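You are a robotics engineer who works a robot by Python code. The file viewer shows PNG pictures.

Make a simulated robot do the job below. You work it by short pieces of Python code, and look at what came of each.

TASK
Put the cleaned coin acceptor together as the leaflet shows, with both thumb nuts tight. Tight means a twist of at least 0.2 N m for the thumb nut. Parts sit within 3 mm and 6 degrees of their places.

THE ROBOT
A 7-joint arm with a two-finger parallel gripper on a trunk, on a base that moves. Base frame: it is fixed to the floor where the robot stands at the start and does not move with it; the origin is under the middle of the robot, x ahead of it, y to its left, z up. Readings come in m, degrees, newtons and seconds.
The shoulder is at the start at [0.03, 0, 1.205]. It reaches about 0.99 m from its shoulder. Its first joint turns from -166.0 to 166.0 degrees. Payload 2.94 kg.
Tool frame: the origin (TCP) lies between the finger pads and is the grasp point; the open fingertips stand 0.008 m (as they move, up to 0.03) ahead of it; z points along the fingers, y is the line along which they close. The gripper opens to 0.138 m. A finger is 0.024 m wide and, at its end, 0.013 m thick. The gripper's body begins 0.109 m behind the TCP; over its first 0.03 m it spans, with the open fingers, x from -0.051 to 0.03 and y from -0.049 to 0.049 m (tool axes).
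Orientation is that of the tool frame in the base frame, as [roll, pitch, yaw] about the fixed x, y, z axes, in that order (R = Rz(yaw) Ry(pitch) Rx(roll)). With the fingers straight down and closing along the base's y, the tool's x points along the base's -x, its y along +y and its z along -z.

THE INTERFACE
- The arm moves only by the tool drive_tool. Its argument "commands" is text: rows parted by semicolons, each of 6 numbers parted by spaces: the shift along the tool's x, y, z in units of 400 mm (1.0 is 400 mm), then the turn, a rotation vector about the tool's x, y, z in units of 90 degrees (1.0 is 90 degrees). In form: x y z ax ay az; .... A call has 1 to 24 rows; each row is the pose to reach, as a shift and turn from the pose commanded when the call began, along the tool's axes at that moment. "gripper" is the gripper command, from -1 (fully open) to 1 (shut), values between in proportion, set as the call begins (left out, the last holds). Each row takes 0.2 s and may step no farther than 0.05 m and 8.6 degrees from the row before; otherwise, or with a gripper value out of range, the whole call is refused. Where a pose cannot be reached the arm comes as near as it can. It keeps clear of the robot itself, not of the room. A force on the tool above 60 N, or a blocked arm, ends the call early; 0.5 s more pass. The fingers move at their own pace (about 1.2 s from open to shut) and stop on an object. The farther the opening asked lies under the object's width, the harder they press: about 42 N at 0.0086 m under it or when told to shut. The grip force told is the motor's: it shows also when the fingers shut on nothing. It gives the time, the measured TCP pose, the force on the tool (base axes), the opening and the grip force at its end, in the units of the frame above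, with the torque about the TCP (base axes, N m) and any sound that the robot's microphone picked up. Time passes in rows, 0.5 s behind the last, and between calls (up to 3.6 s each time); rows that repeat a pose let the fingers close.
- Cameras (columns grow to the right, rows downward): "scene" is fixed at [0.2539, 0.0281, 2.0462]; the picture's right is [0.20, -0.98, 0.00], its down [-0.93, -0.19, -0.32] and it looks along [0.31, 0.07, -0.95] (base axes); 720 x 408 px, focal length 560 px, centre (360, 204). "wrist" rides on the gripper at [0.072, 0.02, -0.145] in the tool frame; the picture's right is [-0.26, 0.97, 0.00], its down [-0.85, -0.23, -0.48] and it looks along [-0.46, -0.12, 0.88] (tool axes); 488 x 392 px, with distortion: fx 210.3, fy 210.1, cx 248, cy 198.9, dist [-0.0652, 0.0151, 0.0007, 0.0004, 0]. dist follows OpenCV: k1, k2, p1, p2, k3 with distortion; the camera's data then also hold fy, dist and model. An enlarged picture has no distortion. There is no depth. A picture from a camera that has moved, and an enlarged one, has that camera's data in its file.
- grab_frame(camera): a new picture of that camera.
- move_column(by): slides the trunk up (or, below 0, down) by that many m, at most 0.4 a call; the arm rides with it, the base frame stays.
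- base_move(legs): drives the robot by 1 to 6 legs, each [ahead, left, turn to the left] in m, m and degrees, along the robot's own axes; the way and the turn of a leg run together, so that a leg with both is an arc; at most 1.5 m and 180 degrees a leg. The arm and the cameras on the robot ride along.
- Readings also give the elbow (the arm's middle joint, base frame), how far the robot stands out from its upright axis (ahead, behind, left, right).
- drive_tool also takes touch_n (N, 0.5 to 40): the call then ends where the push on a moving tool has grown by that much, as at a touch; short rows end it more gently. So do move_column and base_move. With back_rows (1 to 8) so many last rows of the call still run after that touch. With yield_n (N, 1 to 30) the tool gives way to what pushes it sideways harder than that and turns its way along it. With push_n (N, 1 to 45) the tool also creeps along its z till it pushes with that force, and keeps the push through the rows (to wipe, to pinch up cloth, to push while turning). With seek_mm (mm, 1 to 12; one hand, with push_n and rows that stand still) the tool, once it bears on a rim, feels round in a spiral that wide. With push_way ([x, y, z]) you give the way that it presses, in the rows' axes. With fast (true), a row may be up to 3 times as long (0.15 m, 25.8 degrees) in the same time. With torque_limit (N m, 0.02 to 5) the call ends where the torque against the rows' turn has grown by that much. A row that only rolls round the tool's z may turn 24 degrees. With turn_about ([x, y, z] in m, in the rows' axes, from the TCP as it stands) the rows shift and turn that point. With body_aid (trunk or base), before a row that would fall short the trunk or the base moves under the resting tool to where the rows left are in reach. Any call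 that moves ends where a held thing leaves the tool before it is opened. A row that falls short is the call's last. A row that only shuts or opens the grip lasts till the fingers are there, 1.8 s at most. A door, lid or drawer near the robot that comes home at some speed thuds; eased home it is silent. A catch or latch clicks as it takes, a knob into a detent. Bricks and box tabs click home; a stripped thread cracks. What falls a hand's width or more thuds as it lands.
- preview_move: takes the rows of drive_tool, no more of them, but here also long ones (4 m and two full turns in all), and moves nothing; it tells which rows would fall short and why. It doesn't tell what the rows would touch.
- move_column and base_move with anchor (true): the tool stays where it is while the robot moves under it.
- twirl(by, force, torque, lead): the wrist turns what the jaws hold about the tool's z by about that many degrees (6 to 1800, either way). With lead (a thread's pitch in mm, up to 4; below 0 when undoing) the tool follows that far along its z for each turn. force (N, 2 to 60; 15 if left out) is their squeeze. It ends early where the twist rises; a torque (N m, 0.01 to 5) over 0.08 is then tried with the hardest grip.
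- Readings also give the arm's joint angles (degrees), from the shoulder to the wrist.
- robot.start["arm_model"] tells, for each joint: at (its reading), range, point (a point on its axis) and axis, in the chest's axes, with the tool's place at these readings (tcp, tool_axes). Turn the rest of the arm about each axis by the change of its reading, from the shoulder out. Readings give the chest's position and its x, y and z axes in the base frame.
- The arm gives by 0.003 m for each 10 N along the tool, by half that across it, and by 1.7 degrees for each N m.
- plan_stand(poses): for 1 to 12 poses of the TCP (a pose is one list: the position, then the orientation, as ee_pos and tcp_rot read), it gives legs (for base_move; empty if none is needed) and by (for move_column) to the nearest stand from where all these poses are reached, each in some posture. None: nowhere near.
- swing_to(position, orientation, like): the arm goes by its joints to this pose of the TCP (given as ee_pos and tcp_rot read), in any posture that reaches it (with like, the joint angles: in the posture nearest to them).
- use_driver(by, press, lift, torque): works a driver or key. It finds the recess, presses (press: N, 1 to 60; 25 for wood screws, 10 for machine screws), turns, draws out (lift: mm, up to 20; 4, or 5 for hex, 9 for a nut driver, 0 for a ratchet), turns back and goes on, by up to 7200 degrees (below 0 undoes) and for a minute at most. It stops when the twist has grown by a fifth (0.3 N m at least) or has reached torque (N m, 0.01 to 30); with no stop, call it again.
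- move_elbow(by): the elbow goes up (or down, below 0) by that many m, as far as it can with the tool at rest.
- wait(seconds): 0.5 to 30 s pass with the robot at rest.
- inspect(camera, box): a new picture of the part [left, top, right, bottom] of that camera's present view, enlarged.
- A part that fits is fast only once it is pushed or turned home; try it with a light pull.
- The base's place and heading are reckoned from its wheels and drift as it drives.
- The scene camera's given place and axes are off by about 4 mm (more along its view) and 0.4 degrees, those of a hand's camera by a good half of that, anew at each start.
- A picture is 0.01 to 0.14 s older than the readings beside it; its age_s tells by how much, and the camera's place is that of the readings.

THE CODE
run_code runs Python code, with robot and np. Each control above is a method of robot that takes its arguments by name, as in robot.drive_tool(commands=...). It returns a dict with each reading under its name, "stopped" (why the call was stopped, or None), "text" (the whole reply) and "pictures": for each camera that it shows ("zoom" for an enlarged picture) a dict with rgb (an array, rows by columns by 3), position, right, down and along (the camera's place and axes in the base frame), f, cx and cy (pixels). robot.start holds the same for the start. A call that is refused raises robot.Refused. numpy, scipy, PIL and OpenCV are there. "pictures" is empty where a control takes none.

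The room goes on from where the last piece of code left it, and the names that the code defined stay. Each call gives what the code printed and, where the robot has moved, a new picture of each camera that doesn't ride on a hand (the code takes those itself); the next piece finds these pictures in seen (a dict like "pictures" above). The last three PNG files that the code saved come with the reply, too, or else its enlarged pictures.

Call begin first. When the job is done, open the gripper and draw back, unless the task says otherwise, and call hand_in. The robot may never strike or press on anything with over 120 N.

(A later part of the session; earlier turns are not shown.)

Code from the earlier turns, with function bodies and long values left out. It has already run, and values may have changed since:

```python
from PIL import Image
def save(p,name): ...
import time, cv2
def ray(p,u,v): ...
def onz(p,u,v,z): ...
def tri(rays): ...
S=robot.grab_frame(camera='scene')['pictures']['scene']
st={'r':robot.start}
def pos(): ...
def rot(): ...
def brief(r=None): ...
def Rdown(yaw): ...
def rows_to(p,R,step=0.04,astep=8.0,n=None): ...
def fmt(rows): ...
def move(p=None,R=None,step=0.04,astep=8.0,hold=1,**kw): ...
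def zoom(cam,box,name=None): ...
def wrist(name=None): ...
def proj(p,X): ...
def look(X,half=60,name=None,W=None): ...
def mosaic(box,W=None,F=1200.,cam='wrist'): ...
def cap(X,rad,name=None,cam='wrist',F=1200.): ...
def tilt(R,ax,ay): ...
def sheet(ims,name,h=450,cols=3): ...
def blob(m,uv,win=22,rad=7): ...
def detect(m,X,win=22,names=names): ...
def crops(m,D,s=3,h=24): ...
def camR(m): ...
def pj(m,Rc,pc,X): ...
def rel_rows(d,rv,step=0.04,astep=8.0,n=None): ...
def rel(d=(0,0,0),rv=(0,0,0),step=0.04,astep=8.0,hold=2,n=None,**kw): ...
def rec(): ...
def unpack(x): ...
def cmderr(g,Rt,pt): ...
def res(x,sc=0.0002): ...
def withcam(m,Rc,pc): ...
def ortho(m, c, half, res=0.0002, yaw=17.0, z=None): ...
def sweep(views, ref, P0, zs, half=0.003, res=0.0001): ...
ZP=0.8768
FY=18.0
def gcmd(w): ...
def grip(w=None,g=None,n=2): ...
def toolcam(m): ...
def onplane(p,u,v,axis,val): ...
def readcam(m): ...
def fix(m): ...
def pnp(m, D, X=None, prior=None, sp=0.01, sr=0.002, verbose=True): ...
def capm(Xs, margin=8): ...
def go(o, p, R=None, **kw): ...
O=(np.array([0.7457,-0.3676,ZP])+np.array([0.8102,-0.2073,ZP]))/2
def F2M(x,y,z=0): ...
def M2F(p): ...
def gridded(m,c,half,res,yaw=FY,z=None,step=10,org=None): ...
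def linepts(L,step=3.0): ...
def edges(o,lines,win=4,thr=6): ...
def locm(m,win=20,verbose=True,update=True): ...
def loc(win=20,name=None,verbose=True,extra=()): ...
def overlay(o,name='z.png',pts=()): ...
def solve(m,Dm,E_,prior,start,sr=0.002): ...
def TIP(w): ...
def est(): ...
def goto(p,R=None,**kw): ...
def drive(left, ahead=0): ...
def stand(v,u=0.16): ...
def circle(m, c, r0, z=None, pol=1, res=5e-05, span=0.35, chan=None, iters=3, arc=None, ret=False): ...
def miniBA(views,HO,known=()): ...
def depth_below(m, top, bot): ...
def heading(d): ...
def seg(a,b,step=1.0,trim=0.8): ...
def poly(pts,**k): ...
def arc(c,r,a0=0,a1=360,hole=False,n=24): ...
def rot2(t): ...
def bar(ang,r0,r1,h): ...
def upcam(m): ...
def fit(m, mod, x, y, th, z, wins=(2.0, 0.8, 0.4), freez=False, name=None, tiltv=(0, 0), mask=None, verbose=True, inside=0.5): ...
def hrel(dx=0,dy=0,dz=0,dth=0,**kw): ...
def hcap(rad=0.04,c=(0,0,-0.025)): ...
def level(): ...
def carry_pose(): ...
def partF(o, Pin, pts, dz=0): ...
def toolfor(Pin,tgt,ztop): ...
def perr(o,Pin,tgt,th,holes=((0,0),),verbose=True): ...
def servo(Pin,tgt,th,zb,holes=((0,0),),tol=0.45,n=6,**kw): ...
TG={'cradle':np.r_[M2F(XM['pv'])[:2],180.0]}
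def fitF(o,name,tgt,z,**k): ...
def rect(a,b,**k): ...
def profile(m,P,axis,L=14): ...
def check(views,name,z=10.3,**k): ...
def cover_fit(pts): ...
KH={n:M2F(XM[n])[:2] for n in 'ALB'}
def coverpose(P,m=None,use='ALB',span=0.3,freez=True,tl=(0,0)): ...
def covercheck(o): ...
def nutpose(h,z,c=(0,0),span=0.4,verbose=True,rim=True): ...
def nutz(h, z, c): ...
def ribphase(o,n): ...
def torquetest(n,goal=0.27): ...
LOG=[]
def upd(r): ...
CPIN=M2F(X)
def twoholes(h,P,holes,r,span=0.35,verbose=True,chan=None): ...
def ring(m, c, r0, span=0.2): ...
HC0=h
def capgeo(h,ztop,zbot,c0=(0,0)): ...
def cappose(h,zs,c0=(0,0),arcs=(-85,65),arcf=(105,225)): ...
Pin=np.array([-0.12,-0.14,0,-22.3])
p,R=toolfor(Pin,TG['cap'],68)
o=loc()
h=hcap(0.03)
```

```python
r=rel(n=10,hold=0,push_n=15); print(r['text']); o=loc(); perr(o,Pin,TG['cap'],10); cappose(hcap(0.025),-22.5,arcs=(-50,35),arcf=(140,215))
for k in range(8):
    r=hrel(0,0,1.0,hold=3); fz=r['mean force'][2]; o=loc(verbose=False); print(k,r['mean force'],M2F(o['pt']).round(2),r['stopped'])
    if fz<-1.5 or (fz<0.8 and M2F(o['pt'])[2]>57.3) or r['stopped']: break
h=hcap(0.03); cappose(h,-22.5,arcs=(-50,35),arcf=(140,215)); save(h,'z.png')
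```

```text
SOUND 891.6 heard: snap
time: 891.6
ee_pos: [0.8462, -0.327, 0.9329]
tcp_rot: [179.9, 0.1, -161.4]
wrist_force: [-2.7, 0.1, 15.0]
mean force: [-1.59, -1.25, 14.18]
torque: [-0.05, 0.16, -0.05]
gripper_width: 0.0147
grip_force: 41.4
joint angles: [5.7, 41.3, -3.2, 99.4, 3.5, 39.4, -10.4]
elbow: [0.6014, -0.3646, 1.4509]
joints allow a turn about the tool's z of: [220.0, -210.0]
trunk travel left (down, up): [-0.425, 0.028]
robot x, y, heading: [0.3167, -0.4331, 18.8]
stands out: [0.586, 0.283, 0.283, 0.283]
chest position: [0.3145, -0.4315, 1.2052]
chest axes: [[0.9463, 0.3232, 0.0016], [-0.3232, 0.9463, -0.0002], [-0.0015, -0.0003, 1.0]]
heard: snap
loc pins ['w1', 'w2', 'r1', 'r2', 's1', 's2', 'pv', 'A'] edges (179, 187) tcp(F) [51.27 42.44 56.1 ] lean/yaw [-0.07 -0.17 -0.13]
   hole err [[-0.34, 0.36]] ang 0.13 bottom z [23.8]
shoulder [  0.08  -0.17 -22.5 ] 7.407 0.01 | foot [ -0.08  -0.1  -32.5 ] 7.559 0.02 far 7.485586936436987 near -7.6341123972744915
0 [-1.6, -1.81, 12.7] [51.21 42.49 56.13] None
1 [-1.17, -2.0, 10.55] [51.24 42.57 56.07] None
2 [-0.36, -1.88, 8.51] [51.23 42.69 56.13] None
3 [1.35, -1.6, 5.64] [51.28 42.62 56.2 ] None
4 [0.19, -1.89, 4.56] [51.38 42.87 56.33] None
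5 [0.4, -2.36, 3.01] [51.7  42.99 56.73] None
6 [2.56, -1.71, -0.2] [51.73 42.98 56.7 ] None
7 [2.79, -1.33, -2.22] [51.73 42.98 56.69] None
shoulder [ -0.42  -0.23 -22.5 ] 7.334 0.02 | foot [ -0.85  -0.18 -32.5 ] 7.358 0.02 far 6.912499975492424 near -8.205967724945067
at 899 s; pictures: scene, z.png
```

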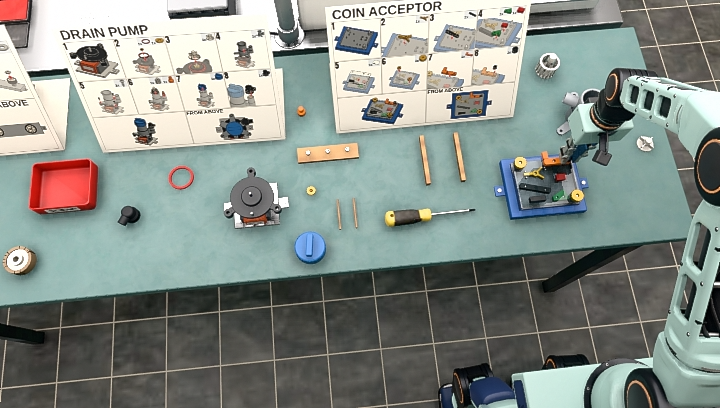

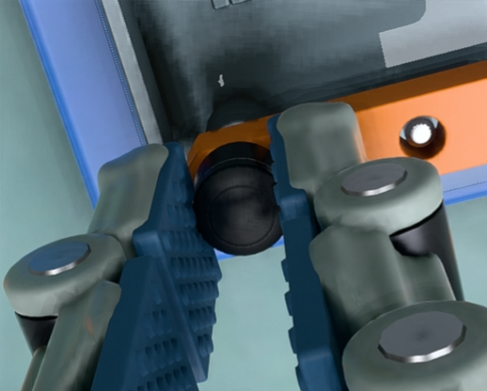

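```python
hrel(0,0,-1.0); grip(0.024,n=4); brief()
hrel(0,0,20,step=0.004); hrel(0,0,40,step=0.02); grip(0.138,n=3); o=loc(); VC=[]
for yaw in (FY,FY+75,FY-75):
    go(o,F2M(0,5,105),Rdown(yaw)); o=loc(); VC.append(o)
for n,z in(('cradle',11.1),('rail',11.1),('wedge',11.2),('lever',23.8)):
    try: check(VC,n,z,wins=(1.0,0.8,0.4))
    except Exception as ex: print(n,ex)
check(VC,'mag',10.6,inside=0.8,wins=(1.0,0.8,0.4))
for n in 'AB':
    R_=[ray(o,*proj(o,circle(o,F2M(*KH[n],29),0.0124,pol=-1,chan=[1,0,0],span=0.06)[0])) for o in VC]; X,e=tri(R_); print('nut',n,(M2F(X)-np.r_[KH[n],0]).round(2),np.round(np.array(e)*1000,2))
R_=[]
for o in VC:
    c,r,e=ring(o,F2M(*KH['L'],35.8),0.0048,span=0.2); R_.append(ray(o,*proj(o,c))); print(M2F(c).round(2),round(r*1000,2),round(e,2))
X,e=tri(R_); print('cap',(M2F(X)-np.r_[KH['L'],0]).round(2),np.round(np.array(e)*1000,2))
R_=[ray(o,*blob(o,proj(o,F2M(*CPIN)),8,8)[0]) for o in VC]; print('cover pin',M2F(tri(R_)[0]).round(2),CPIN.round(2))
Image.fromarray(gridded(VC[0],O,0.085,0.0002,FY,ZP+0.018)).save('z.png')
```

```text
t 900.7 pos [0.8442, -0.3269, 0.9337] rot [179.8, -0.1, -161.7] F [-0.9, -0.4, -0.3] T [0.0, -0.02, -0.03] w 0.0233 gf 0.0 stop None
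   >> mean force: [0.62, -0.31, -0.01]
   >> joints allow a turn about the tool's z of: [220.0, -210.0]
loc pins ['w1', 'w2', 'r1', 'r2', 's1', 's2', 'pv', 'A', 'B'] edges (188, 188) tcp(F) [ 50.2   42.02 116.41] lean/yaw [-0.1  -0.14  0.11]
loc pins ['w1', 'w2', 'r1', 'r2', 's1', 's2', 'pv', 'A'] edges (181, 191) tcp(F) [ -0.03   5.8  105.22] lean/yaw [ 0.13 -0.03  0.12]
loc pins ['w1', 'w2', 'r1', 'r2', 's1', 's2', 'pv', 'A'] edges (194, 209) tcp(F) [  1.02   3.89 104.53] lean/yaw [ -0.03   0.   -75.4 ]
loc pins ['w1', 'w2', 'r1', 'r2', 's1', 's2', 'pv', 'B'] edges (189, 191) tcp(F) [  0.57   5.77 105.13] lean/yaw [ 0.12  0.31 75.42]
cradle off [ 0.62 -0.04] top z 11.10 ang [-0.1 -0.   0.1] res [0.01 0.03 0.04]
rail off [-0.48 -0.26] top z 11.29 ang [-0.4 -0.3 -0.6] res [0.07 0.04 0.1 ]
wedge off [ 0.55 -0.57] top z 11.32 ang [0.1 0.2 0.3] res [0.04 0.02 0.04]
lever off [ 0.28 -0.02] top z 23.85 ang [0. 0. 0.] res [0.01 0.04 0.03]
mag off [-0.34 -0.37] top z 10.82 ang [1.1 0.9 0.6] res [0.11 0.06 0.05]
nut A [-0.01  0.04 28.74] [0.01 0.04 0.04]
nut B [-0.01 -0.04 28.91] [0.03 0.02 0.01]
[52.28 42.82 35.8 ] 4.81 0.01
[51.66 42.48 35.8 ] 4.82 0.01
[52.77 42.24 35.8 ] 4.83 0.04
cap [ 0.04 -0.18 37.5 ] [0.05 0.06 0.04]
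cover pin [22.22 42.13 21.57] [22.26 42.11 21.54]
at 913 s; pictures: scene, z.png
```

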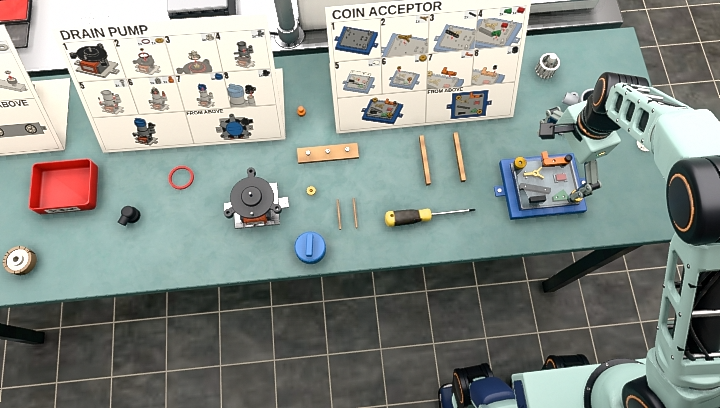

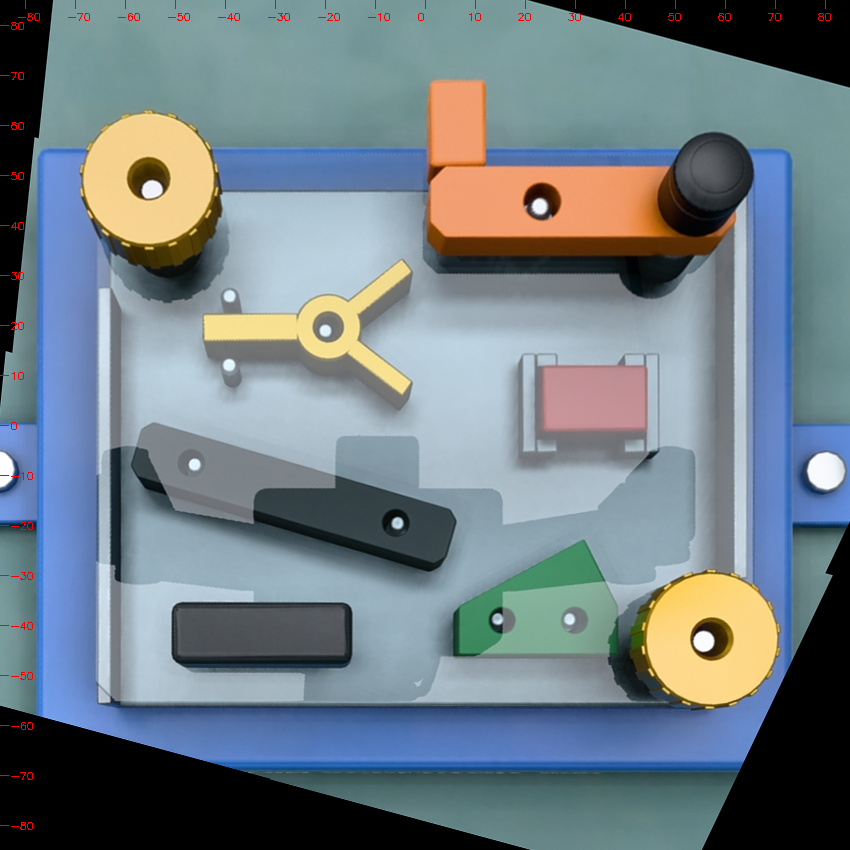

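```python
for what,z0,off in(('shoulder',34.5,0),('foot',24.5,180)):
    R_=[]
    for o in VC:
        c0=F2M(51.75,41.95,z0); hd=heading(c0-o['position'])+off
        c,r,e=circle(o,c0,0.0075,arc=(hd-60,hd+60),span=0.15,chan=[1,0,0]); R_.append(ray(o,*proj(o,c))); print(what,M2F(c).round(2),round(r*1000,2),round(e,2))
    X,e=tri(R_); print(what,M2F(X).round(2),np.round(np.array(e)*1000,2))
sheet([gridded(o,F2M(51.75,41.95,23.85),0.018,0.00006,FY,step=5) for o in VC],'sheet.png',600,3)
```

```text
shoulder [52.1  42.48 34.5 ] 7.46 0.03
shoulder [51.74 42.22 34.5 ] 7.49 0.02
shoulder [52.38 42.08 34.5 ] 7.48 0.02
shoulder [51.78 41.92 35.53] [0.06 0.06 0.01]
foot [51.93 42.3  24.5 ] 7.4 0.03
foot [51.76 42.17 24.5 ] 7.48 0.01
foot [52.06 42.03 24.5 ] 7.33 0.02
foot [51.76 41.98 25.07] [0.05 0.03 0.04]
at 913 s; pictures: sheet.png
```

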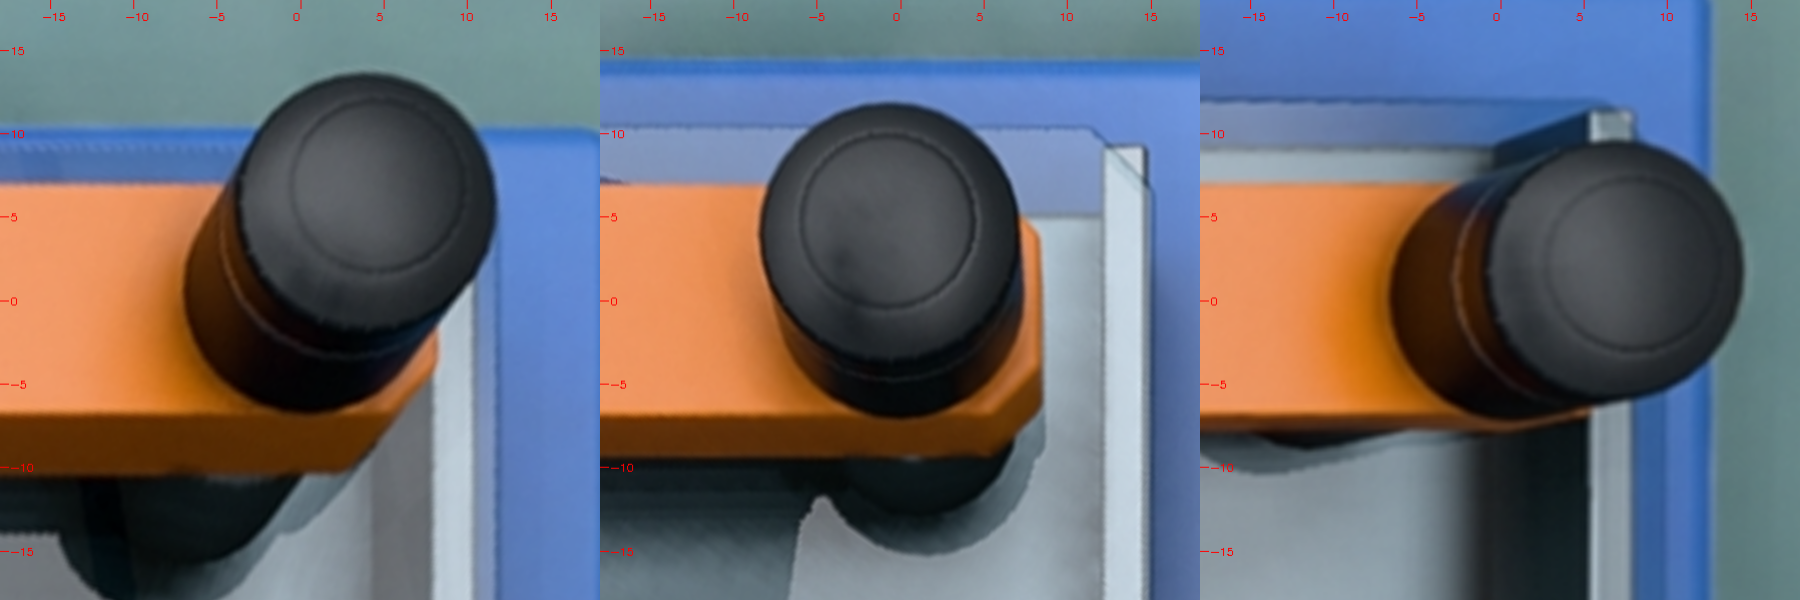

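```python
o=st['o']; go(o,F2M(51.75,41.95,100),Rdown(FY)); grip(g=1.0,n=8); o=loc()
go(o,F2M(51.75,41.95,37.5+27.6+6),Rdown(FY),step=0.01,touch_n=5); o=loc()
r=hrel(0,0,-10,step=0.0006,hold=0,touch_n=2.5); upd(robot.wait(seconds=0.5)); brief(); o=loc()
r=rel(n=10,hold=0,push_n=18); brief(); o=loc()
hrel(0,0,14,step=0.002); hrel(0,0,35,step=0.02); grip(0.138,n=7); o=loc(); VC=[]
for yaw in (FY,FY+75,FY-75):
    go(o,F2M(0,5,105),Rdown(yaw)); o=loc(); VC.append(o)
def capheights(VC):
    for what,z0,off in(('shoulder',35,0),('foot',25,180)):
        R_=[]
        for o in VC:
            c0=F2M(51.75,41.95,z0); hd=heading(c0-o['position'])+off
            c,r,e=circle(o,c0,0.0075,arc=(hd-60,hd+60),span=0.15,chan=[1,0,0]); R_.append(ray(o,*proj(o,c)))
        X,e=tri(R_); print(what,M2F(X).round(2),np.round(np.array(e)*1000,2))
    X,e=tri([ray(o,*proj(o,ring(o,F2M(51.75,41.95,37),0.0048,span=0.2)[0])) for o in VC]); print('top ring',M2F(X).round(2))
capheights(VC); check(VC,'lever',23.8,wins=(1.0,0.8,0.4))
sheet([gridded(o,F2M(51.75,41.95,23.85),0.018,0.00006,FY,step=5) for o in VC],'sheet.png',600,3)
```

```text
loc pins ['w1', 'w2', 'r1', 'r2', 's1', 's2', 'pv', 'A'] edges (194, 196) tcp(F) [51.14 42.08 99.93] lean/yaw [ 0.04 -0.06 -0.2 ]
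loc pins ['w1', 'w2', 'r1', 'r2', 's1', 's2', 'pv', 'A'] edges (191, 193) tcp(F) [52.04 42.07 70.78] lean/yaw [ 0.02 -0.08 -0.2 ]
STOPPED: stopped in row 15: the force on the tool changed by as much as was asked; the commanded pose now lies on the row's line, as far along as the tool got
t 923.9 pos [0.8452, -0.3269, 0.941] rot [179.9, 0.0, -161.3] F [-0.1, -0.3, 0.5] T [-0.01, 0.02, 0.02] w 0.0 gf 22.7 stop None
   >> mean force: [0.06, 0.08, 0.47]
loc pins ['w1', 'w2', 'r1', 'r2', 's1', 's2', 'pv', 'A'] edges (187, 191) tcp(F) [51.52 41.92 64.71] lean/yaw [ 0.   -0.02 -0.2 ]
t 926.1 pos [0.8452, -0.327, 0.9406] rot [-180.0, 0.3, -161.3] F [-3.5, -0.3, 18.9] T [-0.02, 0.08, -0.01] w 0.0 gf 35.9 stop None
   >> mean force: [-2.69, -0.66, 16.34]
   >> joints allow a turn about the tool's z of: [220.0, -210.0]
loc pins ['w1', 'w2', 'r1', 'r2', 's1', 's2', 'pv', 'A'] edges (190, 192) tcp(F) [51.58 41.9  64.43] lean/yaw [ 0.1  -0.27 -0.19]
loc pins ['w1', 'w2', 'r1', 'r2', 's1', 's2', 'pv', 'A'] edges (196, 196) tcp(F) [ 50.63  41.95 103.85] lean/yaw [ 0.06 -0.12  0.07]
loc pins ['w1', 'w2', 'r1', 'r2', 's1', 's2', 'pv', 'A'] edges (180, 196) tcp(F) [  0.61   7.31 106.35] lean/yaw [ 0.19 -0.1   0.07]
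loc pins ['w1', 'w2', 'r1', 'r2', 's1', 's2', 'pv', 'A'] edges (195, 206) tcp(F) [ -0.1    1.96 105.24] lean/yaw [ -0.17  -0.2  -75.24]
loc pins ['w1', 'w2', 'r1', 'r2', 's1', 's2', 'pv', 'B'] edges (186, 195) tcp(F) [  0.52   5.64 104.32] lean/yaw [ 0.08 -0.12 75.39]
shoulder [51.76 41.91 35.63] [0.04 0.04 0.04]
foot [51.76 41.99 25.12] [0.03 0.08 0.09]
top ring [51.74 41.93 37.56]
lever off [ 0.3  -0.04] top z 23.92 ang [-0.   0.1 -0. ] res [0.   0.02 0.02]
at 940 s; pictures: scene, sheet.png
```

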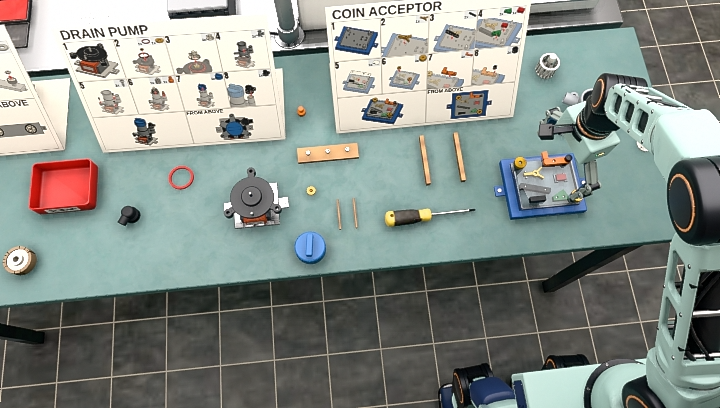

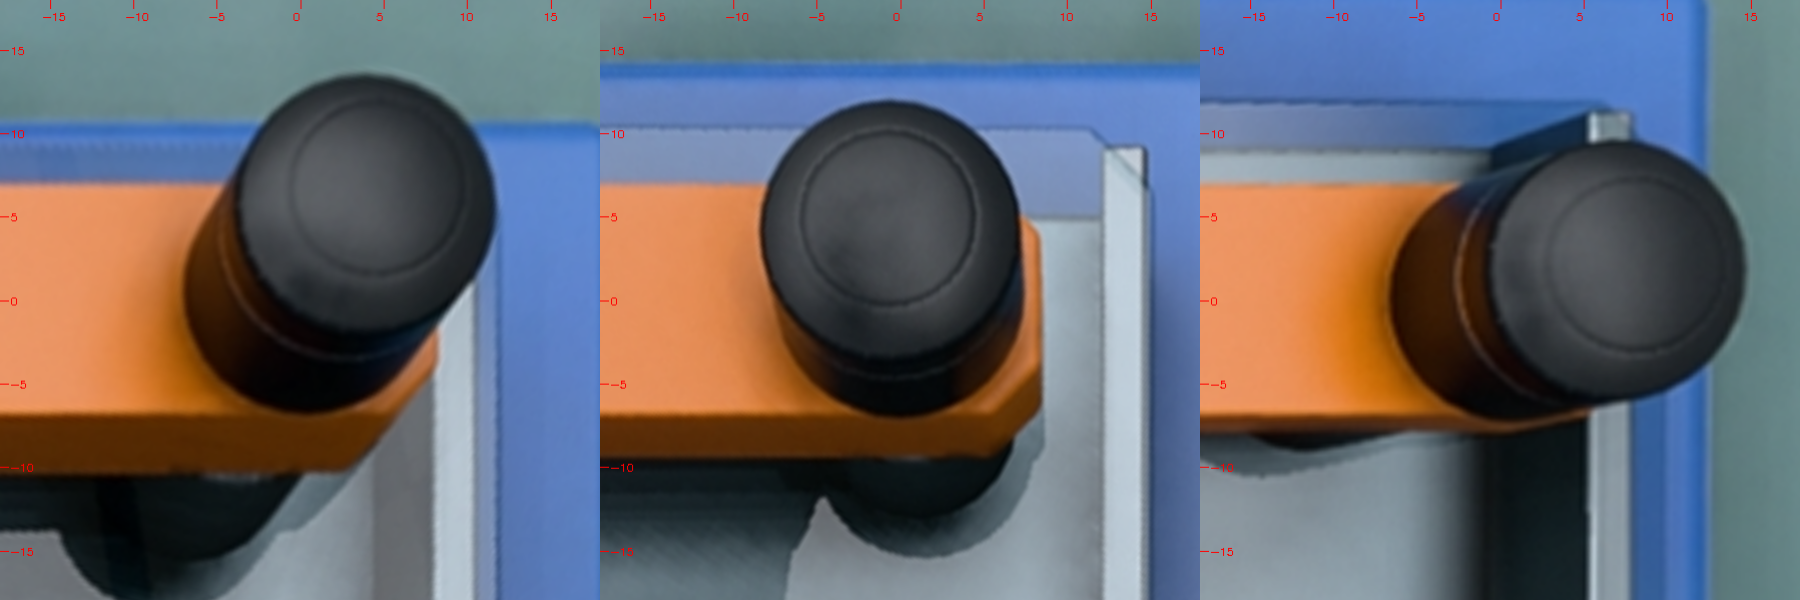

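```python
carry_pose()
x,y,hh=st['r']['robot x, y, heading']; a=np.radians(hh)
goto([x+0.42*np.cos(a),y+0.42*np.sin(a),1.12],Rdown(hh)); 
r=upd(robot.base_move(legs=[[-0.22,-0.05,0]])); upd(robot.wait(seconds=2)); brief()
S2=robot.grab_frame(camera='scene')['pictures']['scene']
d=np.abs(cv2.GaussianBlur(S2['rgb'],(0,0),1).astype(int)-cv2.GaussianBlur(S['rgb'],(0,0),1).astype(int)).max(2)
Image.fromarray(np.vstack([S['rgb'],np.repeat(np.clip(d*3,0,255).astype(np.uint8)[...,None],3,2)])).save('z2.png')
zoom('scene',[480,135,610,230],'z.png'); print(LOG)
```

```text
t 947.7 pos [0.5143, -0.4189, 1.1195] rot [179.8, -0.2, -161.4] F [0.5, -0.1, 0.4] T [0.0, 0.0, 0.01] w 0.138 gf 0.1 stop None
   >> mean force: [-0.01, 0.15, -0.17]
[(891.6, 'heard: snap')]
at 948 s; pictures: scene, z2.png, z.png
```

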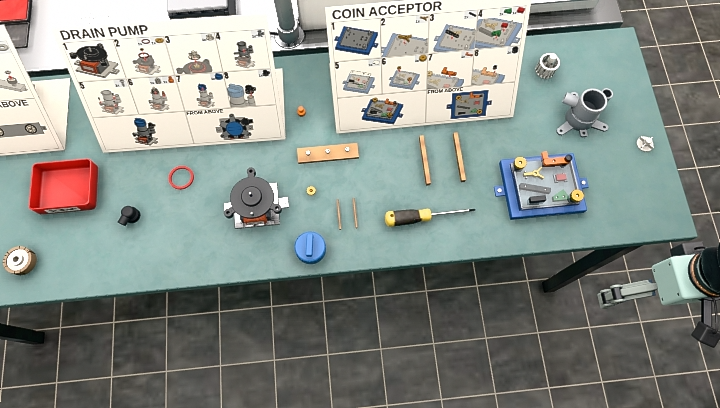

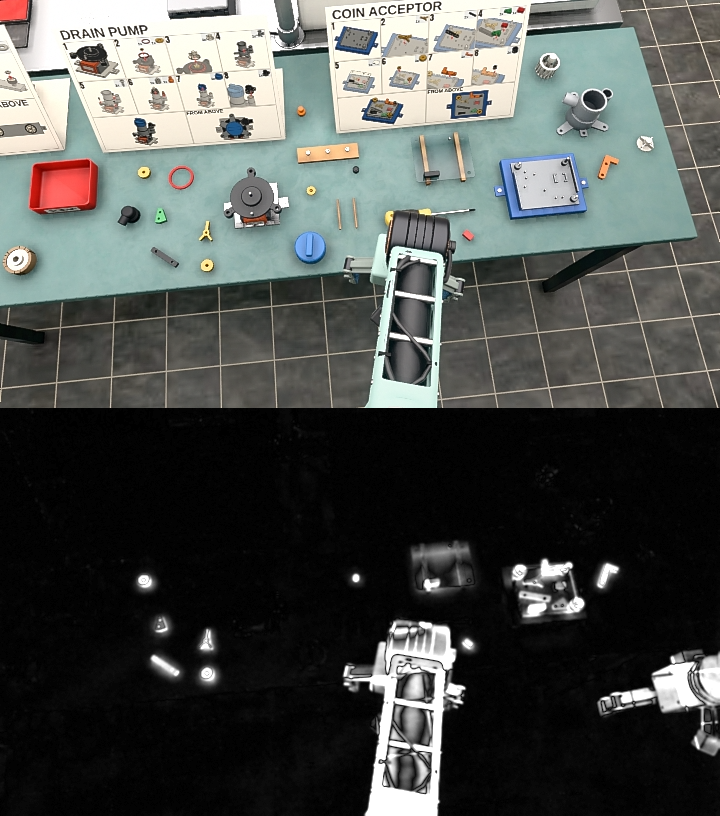

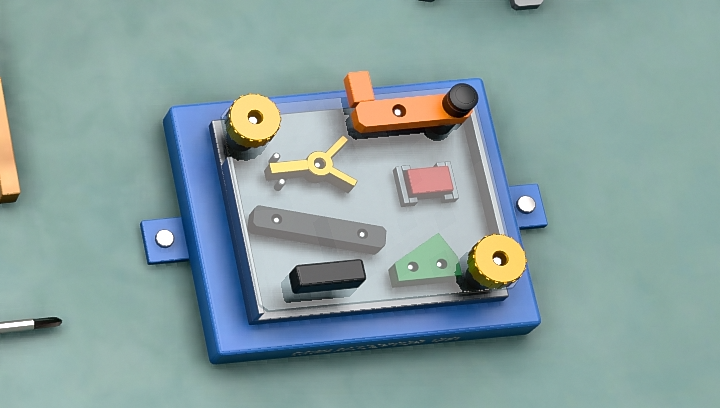

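Request:
hand_in()

```text
Handed in.
```

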